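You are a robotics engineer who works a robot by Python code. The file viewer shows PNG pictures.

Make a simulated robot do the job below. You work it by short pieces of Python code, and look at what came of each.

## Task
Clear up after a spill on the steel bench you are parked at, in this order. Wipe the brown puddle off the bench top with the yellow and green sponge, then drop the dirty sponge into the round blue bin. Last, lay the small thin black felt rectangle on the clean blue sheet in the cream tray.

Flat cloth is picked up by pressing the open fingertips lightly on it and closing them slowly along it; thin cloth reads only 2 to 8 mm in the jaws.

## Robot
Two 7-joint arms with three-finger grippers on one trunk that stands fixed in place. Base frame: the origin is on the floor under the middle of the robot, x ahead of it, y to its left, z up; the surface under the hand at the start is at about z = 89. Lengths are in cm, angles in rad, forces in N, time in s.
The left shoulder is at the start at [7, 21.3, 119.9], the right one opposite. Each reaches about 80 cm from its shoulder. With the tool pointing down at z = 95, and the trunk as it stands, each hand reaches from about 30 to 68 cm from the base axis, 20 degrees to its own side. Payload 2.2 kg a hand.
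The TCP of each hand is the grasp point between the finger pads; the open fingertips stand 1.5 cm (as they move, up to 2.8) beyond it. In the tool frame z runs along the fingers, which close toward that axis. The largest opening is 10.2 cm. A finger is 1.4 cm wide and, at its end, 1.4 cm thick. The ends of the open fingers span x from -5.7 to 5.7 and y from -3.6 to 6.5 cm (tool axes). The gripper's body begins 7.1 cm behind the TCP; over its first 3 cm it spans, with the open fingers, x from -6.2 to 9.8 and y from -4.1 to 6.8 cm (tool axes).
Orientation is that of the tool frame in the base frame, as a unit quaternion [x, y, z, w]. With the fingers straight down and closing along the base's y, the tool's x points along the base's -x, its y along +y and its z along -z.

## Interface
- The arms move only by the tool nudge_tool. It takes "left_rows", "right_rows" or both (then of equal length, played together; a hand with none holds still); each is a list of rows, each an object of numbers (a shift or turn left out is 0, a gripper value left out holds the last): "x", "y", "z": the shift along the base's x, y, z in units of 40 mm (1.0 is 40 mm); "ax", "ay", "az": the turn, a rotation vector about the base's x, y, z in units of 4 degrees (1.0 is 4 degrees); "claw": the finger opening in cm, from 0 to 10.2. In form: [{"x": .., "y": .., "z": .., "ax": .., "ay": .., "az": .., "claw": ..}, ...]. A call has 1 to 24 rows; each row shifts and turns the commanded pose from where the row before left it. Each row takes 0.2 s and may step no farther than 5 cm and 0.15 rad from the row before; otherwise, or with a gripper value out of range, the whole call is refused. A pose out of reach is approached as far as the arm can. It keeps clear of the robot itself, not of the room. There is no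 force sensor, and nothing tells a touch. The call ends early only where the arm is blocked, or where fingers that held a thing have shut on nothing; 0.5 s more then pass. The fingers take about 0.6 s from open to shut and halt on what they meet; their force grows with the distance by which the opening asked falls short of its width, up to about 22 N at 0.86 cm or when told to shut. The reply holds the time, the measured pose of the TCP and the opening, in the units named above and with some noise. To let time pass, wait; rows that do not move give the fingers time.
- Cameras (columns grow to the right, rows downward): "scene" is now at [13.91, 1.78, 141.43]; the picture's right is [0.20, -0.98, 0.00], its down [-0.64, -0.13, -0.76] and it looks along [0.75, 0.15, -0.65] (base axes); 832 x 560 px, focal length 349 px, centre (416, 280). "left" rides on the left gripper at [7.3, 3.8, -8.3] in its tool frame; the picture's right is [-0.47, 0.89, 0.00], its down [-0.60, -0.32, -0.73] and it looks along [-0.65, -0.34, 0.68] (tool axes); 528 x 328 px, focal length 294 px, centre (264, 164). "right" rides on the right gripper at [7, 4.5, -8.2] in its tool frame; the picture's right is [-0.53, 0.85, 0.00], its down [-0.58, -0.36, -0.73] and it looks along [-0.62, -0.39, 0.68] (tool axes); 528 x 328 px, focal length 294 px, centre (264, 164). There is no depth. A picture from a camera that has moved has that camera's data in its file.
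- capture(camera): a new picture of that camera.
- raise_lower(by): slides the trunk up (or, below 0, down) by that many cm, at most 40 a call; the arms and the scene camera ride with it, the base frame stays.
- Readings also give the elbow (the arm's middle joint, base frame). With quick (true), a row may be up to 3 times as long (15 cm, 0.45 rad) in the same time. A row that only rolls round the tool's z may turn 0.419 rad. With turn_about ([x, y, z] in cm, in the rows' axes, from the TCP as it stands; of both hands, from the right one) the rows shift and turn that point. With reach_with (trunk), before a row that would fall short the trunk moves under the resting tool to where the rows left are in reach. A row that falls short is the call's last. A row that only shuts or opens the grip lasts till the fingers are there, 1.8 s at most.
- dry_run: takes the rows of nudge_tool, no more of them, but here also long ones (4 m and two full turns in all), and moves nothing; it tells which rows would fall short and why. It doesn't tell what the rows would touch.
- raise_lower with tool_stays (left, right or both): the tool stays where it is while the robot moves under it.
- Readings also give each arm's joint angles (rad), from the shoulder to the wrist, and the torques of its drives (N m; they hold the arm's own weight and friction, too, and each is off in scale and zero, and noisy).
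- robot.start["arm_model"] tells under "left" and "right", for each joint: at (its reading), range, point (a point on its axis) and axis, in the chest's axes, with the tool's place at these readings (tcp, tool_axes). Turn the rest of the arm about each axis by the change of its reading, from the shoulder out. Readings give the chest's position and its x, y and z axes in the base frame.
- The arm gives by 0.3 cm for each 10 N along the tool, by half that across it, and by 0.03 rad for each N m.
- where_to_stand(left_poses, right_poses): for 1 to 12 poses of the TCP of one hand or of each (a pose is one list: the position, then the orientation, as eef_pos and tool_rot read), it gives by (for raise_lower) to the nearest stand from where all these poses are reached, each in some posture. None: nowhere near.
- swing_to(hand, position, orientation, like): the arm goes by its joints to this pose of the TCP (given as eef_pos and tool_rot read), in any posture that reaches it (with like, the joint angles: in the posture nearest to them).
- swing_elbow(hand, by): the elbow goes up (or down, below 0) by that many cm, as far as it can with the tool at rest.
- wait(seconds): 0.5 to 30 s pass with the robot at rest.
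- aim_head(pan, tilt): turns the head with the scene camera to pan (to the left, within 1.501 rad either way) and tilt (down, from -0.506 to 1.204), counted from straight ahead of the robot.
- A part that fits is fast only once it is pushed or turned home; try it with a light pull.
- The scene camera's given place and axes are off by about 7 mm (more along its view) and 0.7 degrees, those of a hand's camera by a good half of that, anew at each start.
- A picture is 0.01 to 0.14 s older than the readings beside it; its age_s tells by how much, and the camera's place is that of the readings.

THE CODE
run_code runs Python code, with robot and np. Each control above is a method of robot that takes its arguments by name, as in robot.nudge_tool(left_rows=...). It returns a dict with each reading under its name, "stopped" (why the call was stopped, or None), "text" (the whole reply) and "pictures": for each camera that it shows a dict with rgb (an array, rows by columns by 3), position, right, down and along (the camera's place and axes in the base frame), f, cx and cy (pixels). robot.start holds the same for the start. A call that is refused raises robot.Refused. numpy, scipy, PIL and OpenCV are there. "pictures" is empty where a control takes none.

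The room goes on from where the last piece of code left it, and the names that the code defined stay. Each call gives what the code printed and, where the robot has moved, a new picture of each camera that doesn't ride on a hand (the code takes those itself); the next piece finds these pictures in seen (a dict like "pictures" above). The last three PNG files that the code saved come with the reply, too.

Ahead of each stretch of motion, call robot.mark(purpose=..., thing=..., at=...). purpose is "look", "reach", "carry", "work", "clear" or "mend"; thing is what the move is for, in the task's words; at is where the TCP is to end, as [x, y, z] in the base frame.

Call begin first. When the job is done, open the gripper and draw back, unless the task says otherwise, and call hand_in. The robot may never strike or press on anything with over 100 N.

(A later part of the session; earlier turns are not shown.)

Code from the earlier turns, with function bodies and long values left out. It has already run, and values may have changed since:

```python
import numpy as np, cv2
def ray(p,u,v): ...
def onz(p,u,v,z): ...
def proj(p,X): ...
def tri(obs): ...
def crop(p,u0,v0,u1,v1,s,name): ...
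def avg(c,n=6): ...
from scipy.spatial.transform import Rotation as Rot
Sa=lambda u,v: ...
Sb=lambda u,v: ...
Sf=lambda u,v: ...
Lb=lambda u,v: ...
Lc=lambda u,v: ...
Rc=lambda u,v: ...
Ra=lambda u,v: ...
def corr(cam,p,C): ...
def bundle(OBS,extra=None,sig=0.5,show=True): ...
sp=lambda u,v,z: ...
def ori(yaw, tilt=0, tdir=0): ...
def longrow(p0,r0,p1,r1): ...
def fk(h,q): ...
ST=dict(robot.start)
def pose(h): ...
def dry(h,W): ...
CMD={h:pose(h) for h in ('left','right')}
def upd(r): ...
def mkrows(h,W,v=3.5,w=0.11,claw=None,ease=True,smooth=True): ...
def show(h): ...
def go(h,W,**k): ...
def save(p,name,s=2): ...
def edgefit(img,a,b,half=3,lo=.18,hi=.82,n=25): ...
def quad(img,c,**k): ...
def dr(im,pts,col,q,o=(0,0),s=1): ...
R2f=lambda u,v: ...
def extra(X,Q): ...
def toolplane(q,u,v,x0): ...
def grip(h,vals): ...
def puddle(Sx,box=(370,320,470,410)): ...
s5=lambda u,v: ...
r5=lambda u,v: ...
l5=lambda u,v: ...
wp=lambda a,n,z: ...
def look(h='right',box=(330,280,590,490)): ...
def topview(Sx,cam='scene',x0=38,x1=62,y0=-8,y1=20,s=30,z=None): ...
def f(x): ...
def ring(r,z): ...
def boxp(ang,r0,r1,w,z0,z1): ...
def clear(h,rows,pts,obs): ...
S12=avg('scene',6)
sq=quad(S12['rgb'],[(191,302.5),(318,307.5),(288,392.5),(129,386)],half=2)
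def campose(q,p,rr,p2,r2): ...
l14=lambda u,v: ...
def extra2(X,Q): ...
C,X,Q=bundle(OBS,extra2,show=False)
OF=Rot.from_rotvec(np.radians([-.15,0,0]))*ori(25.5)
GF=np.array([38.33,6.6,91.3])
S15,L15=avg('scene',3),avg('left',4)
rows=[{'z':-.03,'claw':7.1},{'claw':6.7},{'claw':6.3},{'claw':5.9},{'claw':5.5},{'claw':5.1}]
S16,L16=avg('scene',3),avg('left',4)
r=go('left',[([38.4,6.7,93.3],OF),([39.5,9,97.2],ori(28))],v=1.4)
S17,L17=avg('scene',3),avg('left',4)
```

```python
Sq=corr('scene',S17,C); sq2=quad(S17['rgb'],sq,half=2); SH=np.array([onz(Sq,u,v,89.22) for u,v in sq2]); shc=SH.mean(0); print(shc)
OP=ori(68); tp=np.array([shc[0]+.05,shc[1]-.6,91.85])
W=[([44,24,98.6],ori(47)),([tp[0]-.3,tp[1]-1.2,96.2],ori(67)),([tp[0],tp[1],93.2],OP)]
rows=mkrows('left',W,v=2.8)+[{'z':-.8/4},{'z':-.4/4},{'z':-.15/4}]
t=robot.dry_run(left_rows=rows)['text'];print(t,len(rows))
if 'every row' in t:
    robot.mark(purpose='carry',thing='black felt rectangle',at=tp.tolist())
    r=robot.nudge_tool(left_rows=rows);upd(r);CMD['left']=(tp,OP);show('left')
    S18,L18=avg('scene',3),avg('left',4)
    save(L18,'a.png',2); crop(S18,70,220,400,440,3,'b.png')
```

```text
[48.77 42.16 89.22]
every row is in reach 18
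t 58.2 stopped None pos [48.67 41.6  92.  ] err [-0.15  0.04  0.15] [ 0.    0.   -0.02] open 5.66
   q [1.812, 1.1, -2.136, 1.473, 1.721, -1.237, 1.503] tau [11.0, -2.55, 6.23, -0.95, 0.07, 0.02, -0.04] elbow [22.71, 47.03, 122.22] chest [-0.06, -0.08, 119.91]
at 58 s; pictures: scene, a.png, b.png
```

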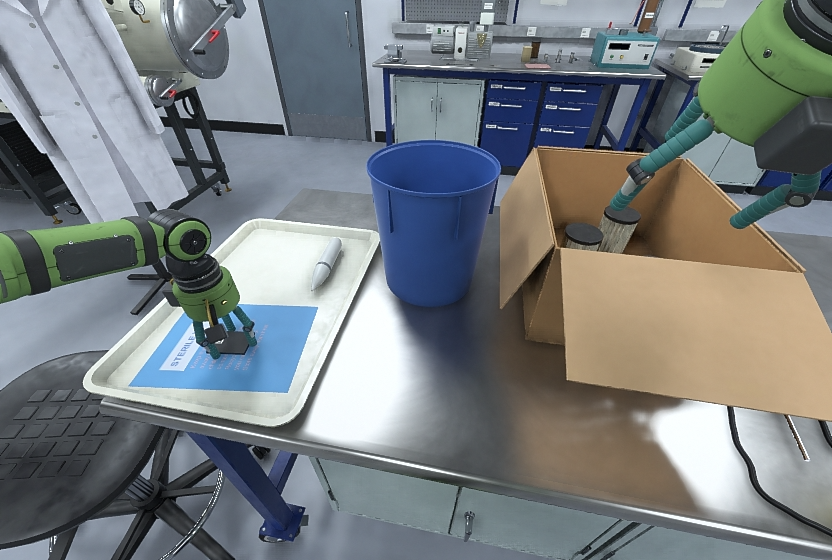

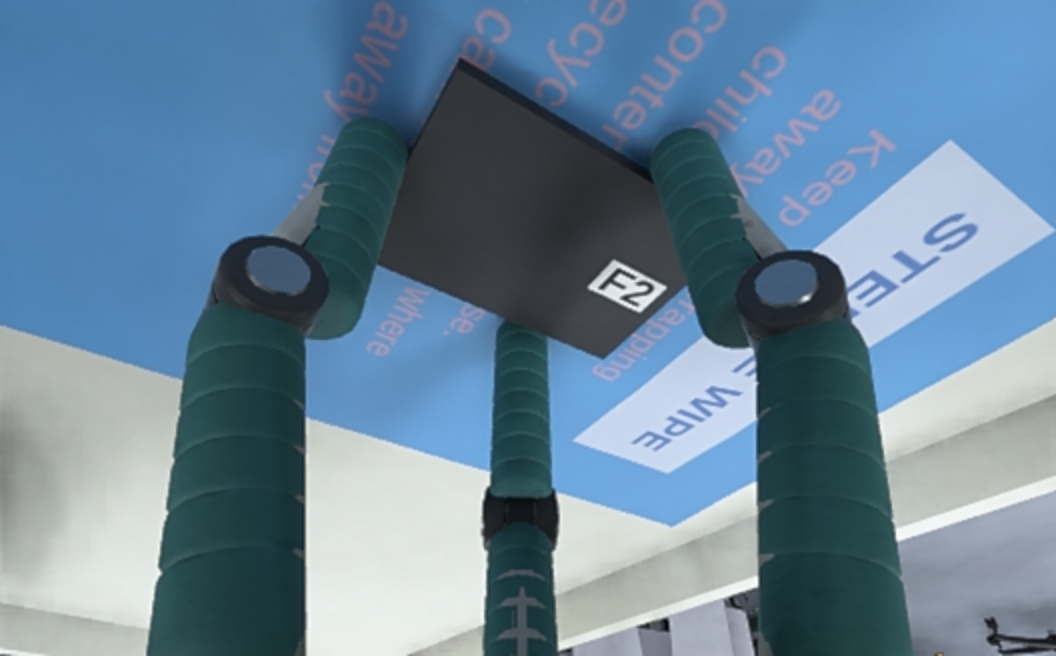

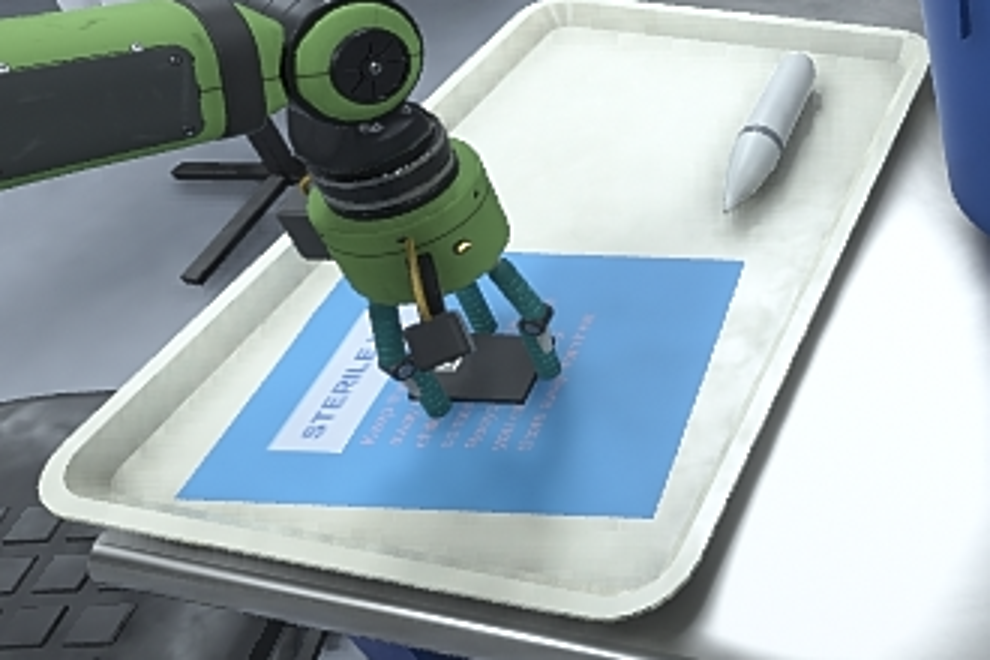

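```python
Lq=corr('left',L18,C);Sq=corr('scene',S12,C)
T=[tri([(Lq,672/2,526/2),(Sq,*sq[0])]),tri([(Lq,951/2,140/2),(Sq,70+455/4,200+684/4)]),tri([(Lq,572/2,439/2),(Sq,70+597/4,200+461/4)])];print(T)
gap=ST['left_eef_pos'][2]-2.66-np.mean([t[0][2] for t in T]);print('gap',gap)
if gap<.3:
    robot.mark(purpose='clear',thing='black felt rectangle',at=[42,42,114])
    r=grip('left',[8.5])
    r=go('left',[([48.5,41.6,97],OP),([42,42,114],OP)],claw=10.2)
    S19,L19=avg('scene',4),avg('left',3)
    save(L19,'a.png',2); save(S19,'b.png',2)
```

```text
[(array([56.74, 56.71, 89.36]), [0.14, 0.14]), (array([41.42, 47.  , 89.2 ]), [0.02, 0.02]), (array([54.13, 48.3 , 89.77]), [0.12, 0.12])]
gap -0.10333333333332462
t 59.0 stopped None pos [48.66 41.53 91.92] err [-0.16 -0.03  0.07] [ 0.    0.   -0.02] open 8.24
   q [1.808, 1.101, -2.136, 1.473, 1.719, -1.236, 1.503] tau [12.47, -2.65, 6.63, -1.08, -0.05, -0.06, 0.01] elbow [22.94, 47.15, 122.4] chest [-0.04, -0.08, 119.9]
t 61.3 stopped None pos [ 41.89  42.08 114.06] err [-0.11  0.08  0.06] [ 0.06 -0.1  -0.02] open 9.93
   q [2.281, 1.271, -1.932, 1.66, 1.801, -1.871, 1.573] tau [9.8, -6.81, 6.85, -1.04, 0.02, -0.1, -0.04] elbow [16.47, 49.36, 126.65] chest [-0.05, -0.08, 119.9]
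at 61 s; pictures: scene, a.png, b.png
```

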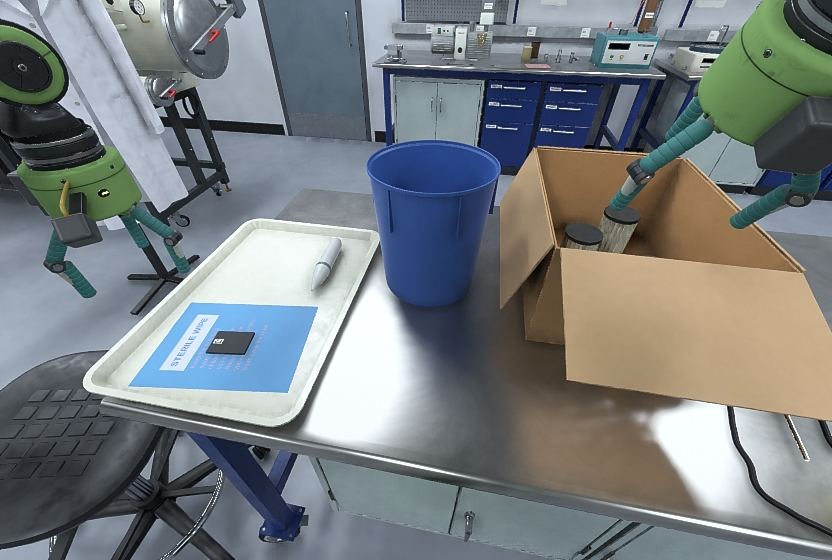

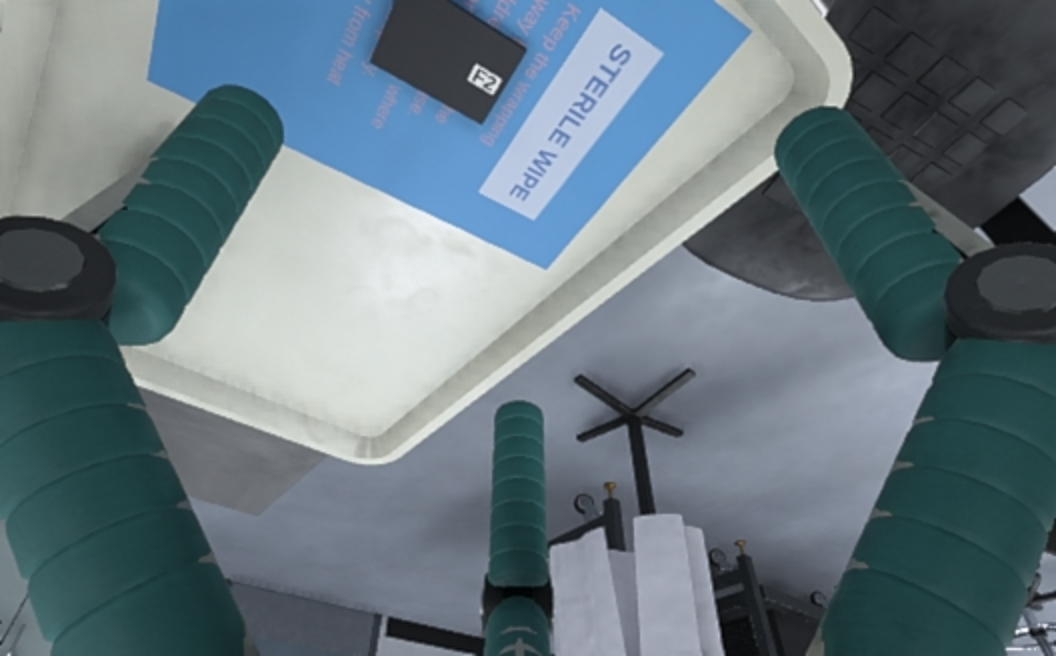

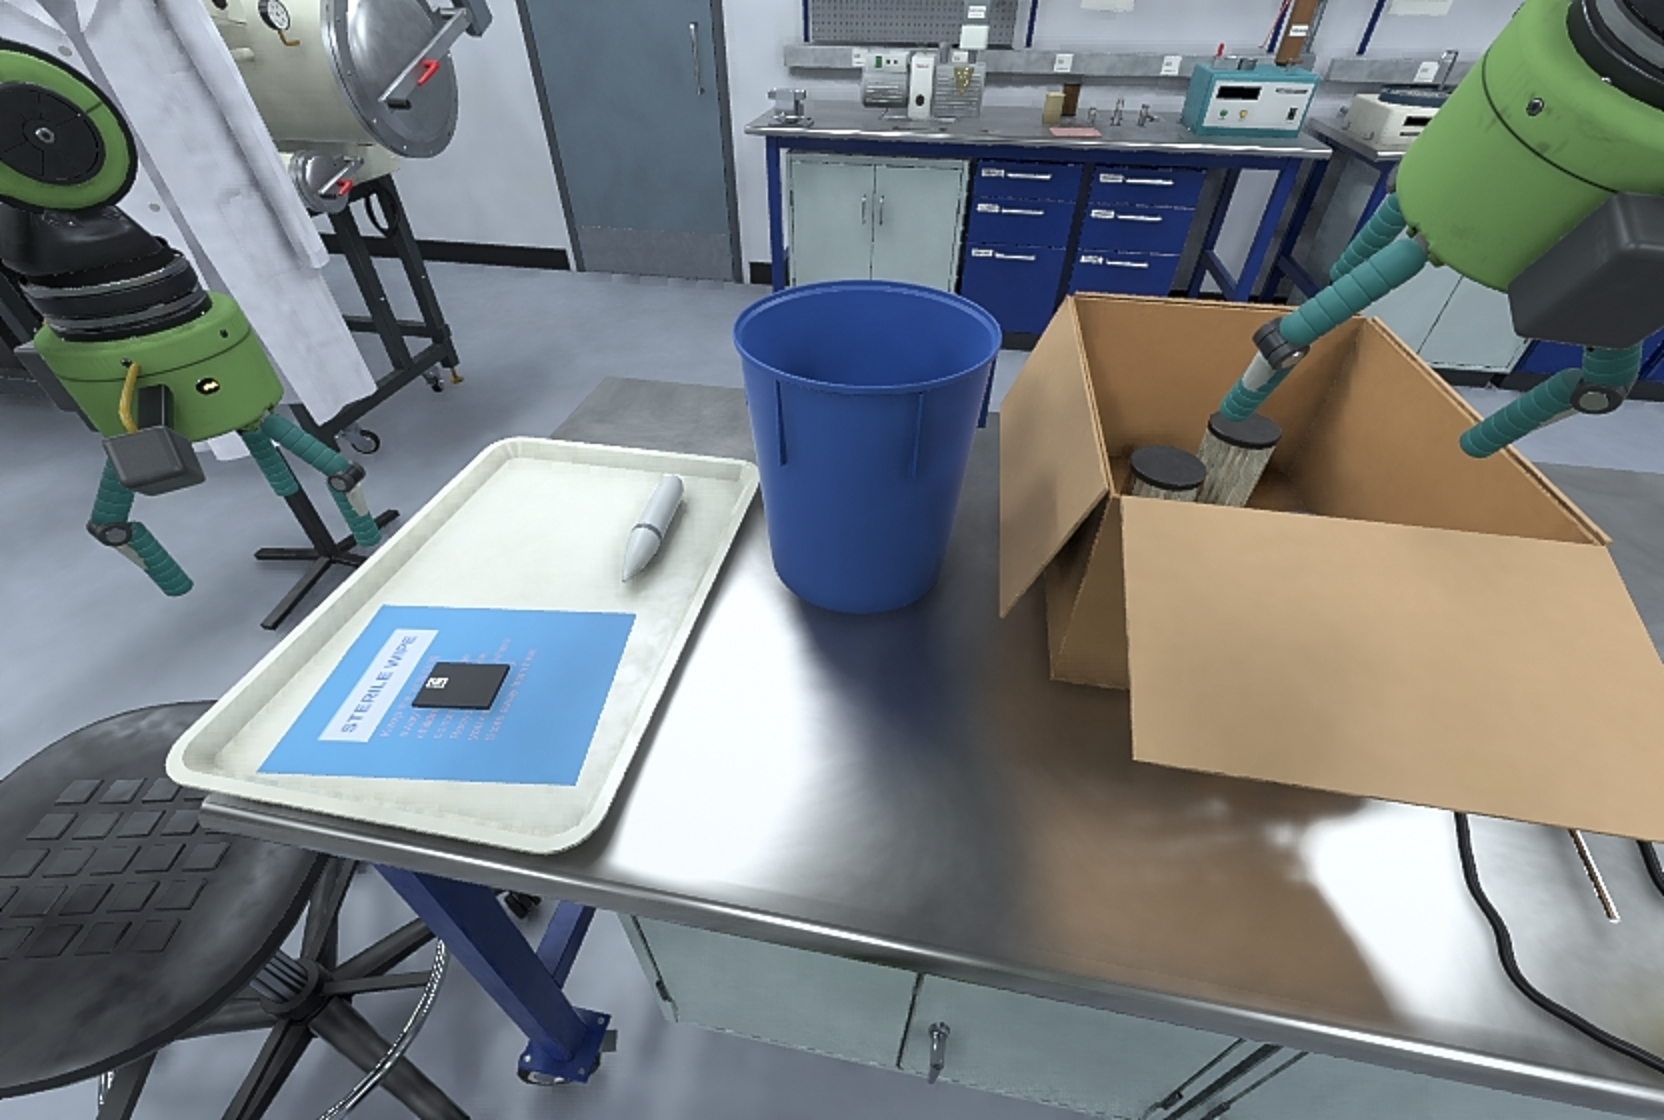

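Request:
hand_in()

```text
Handed in.
```

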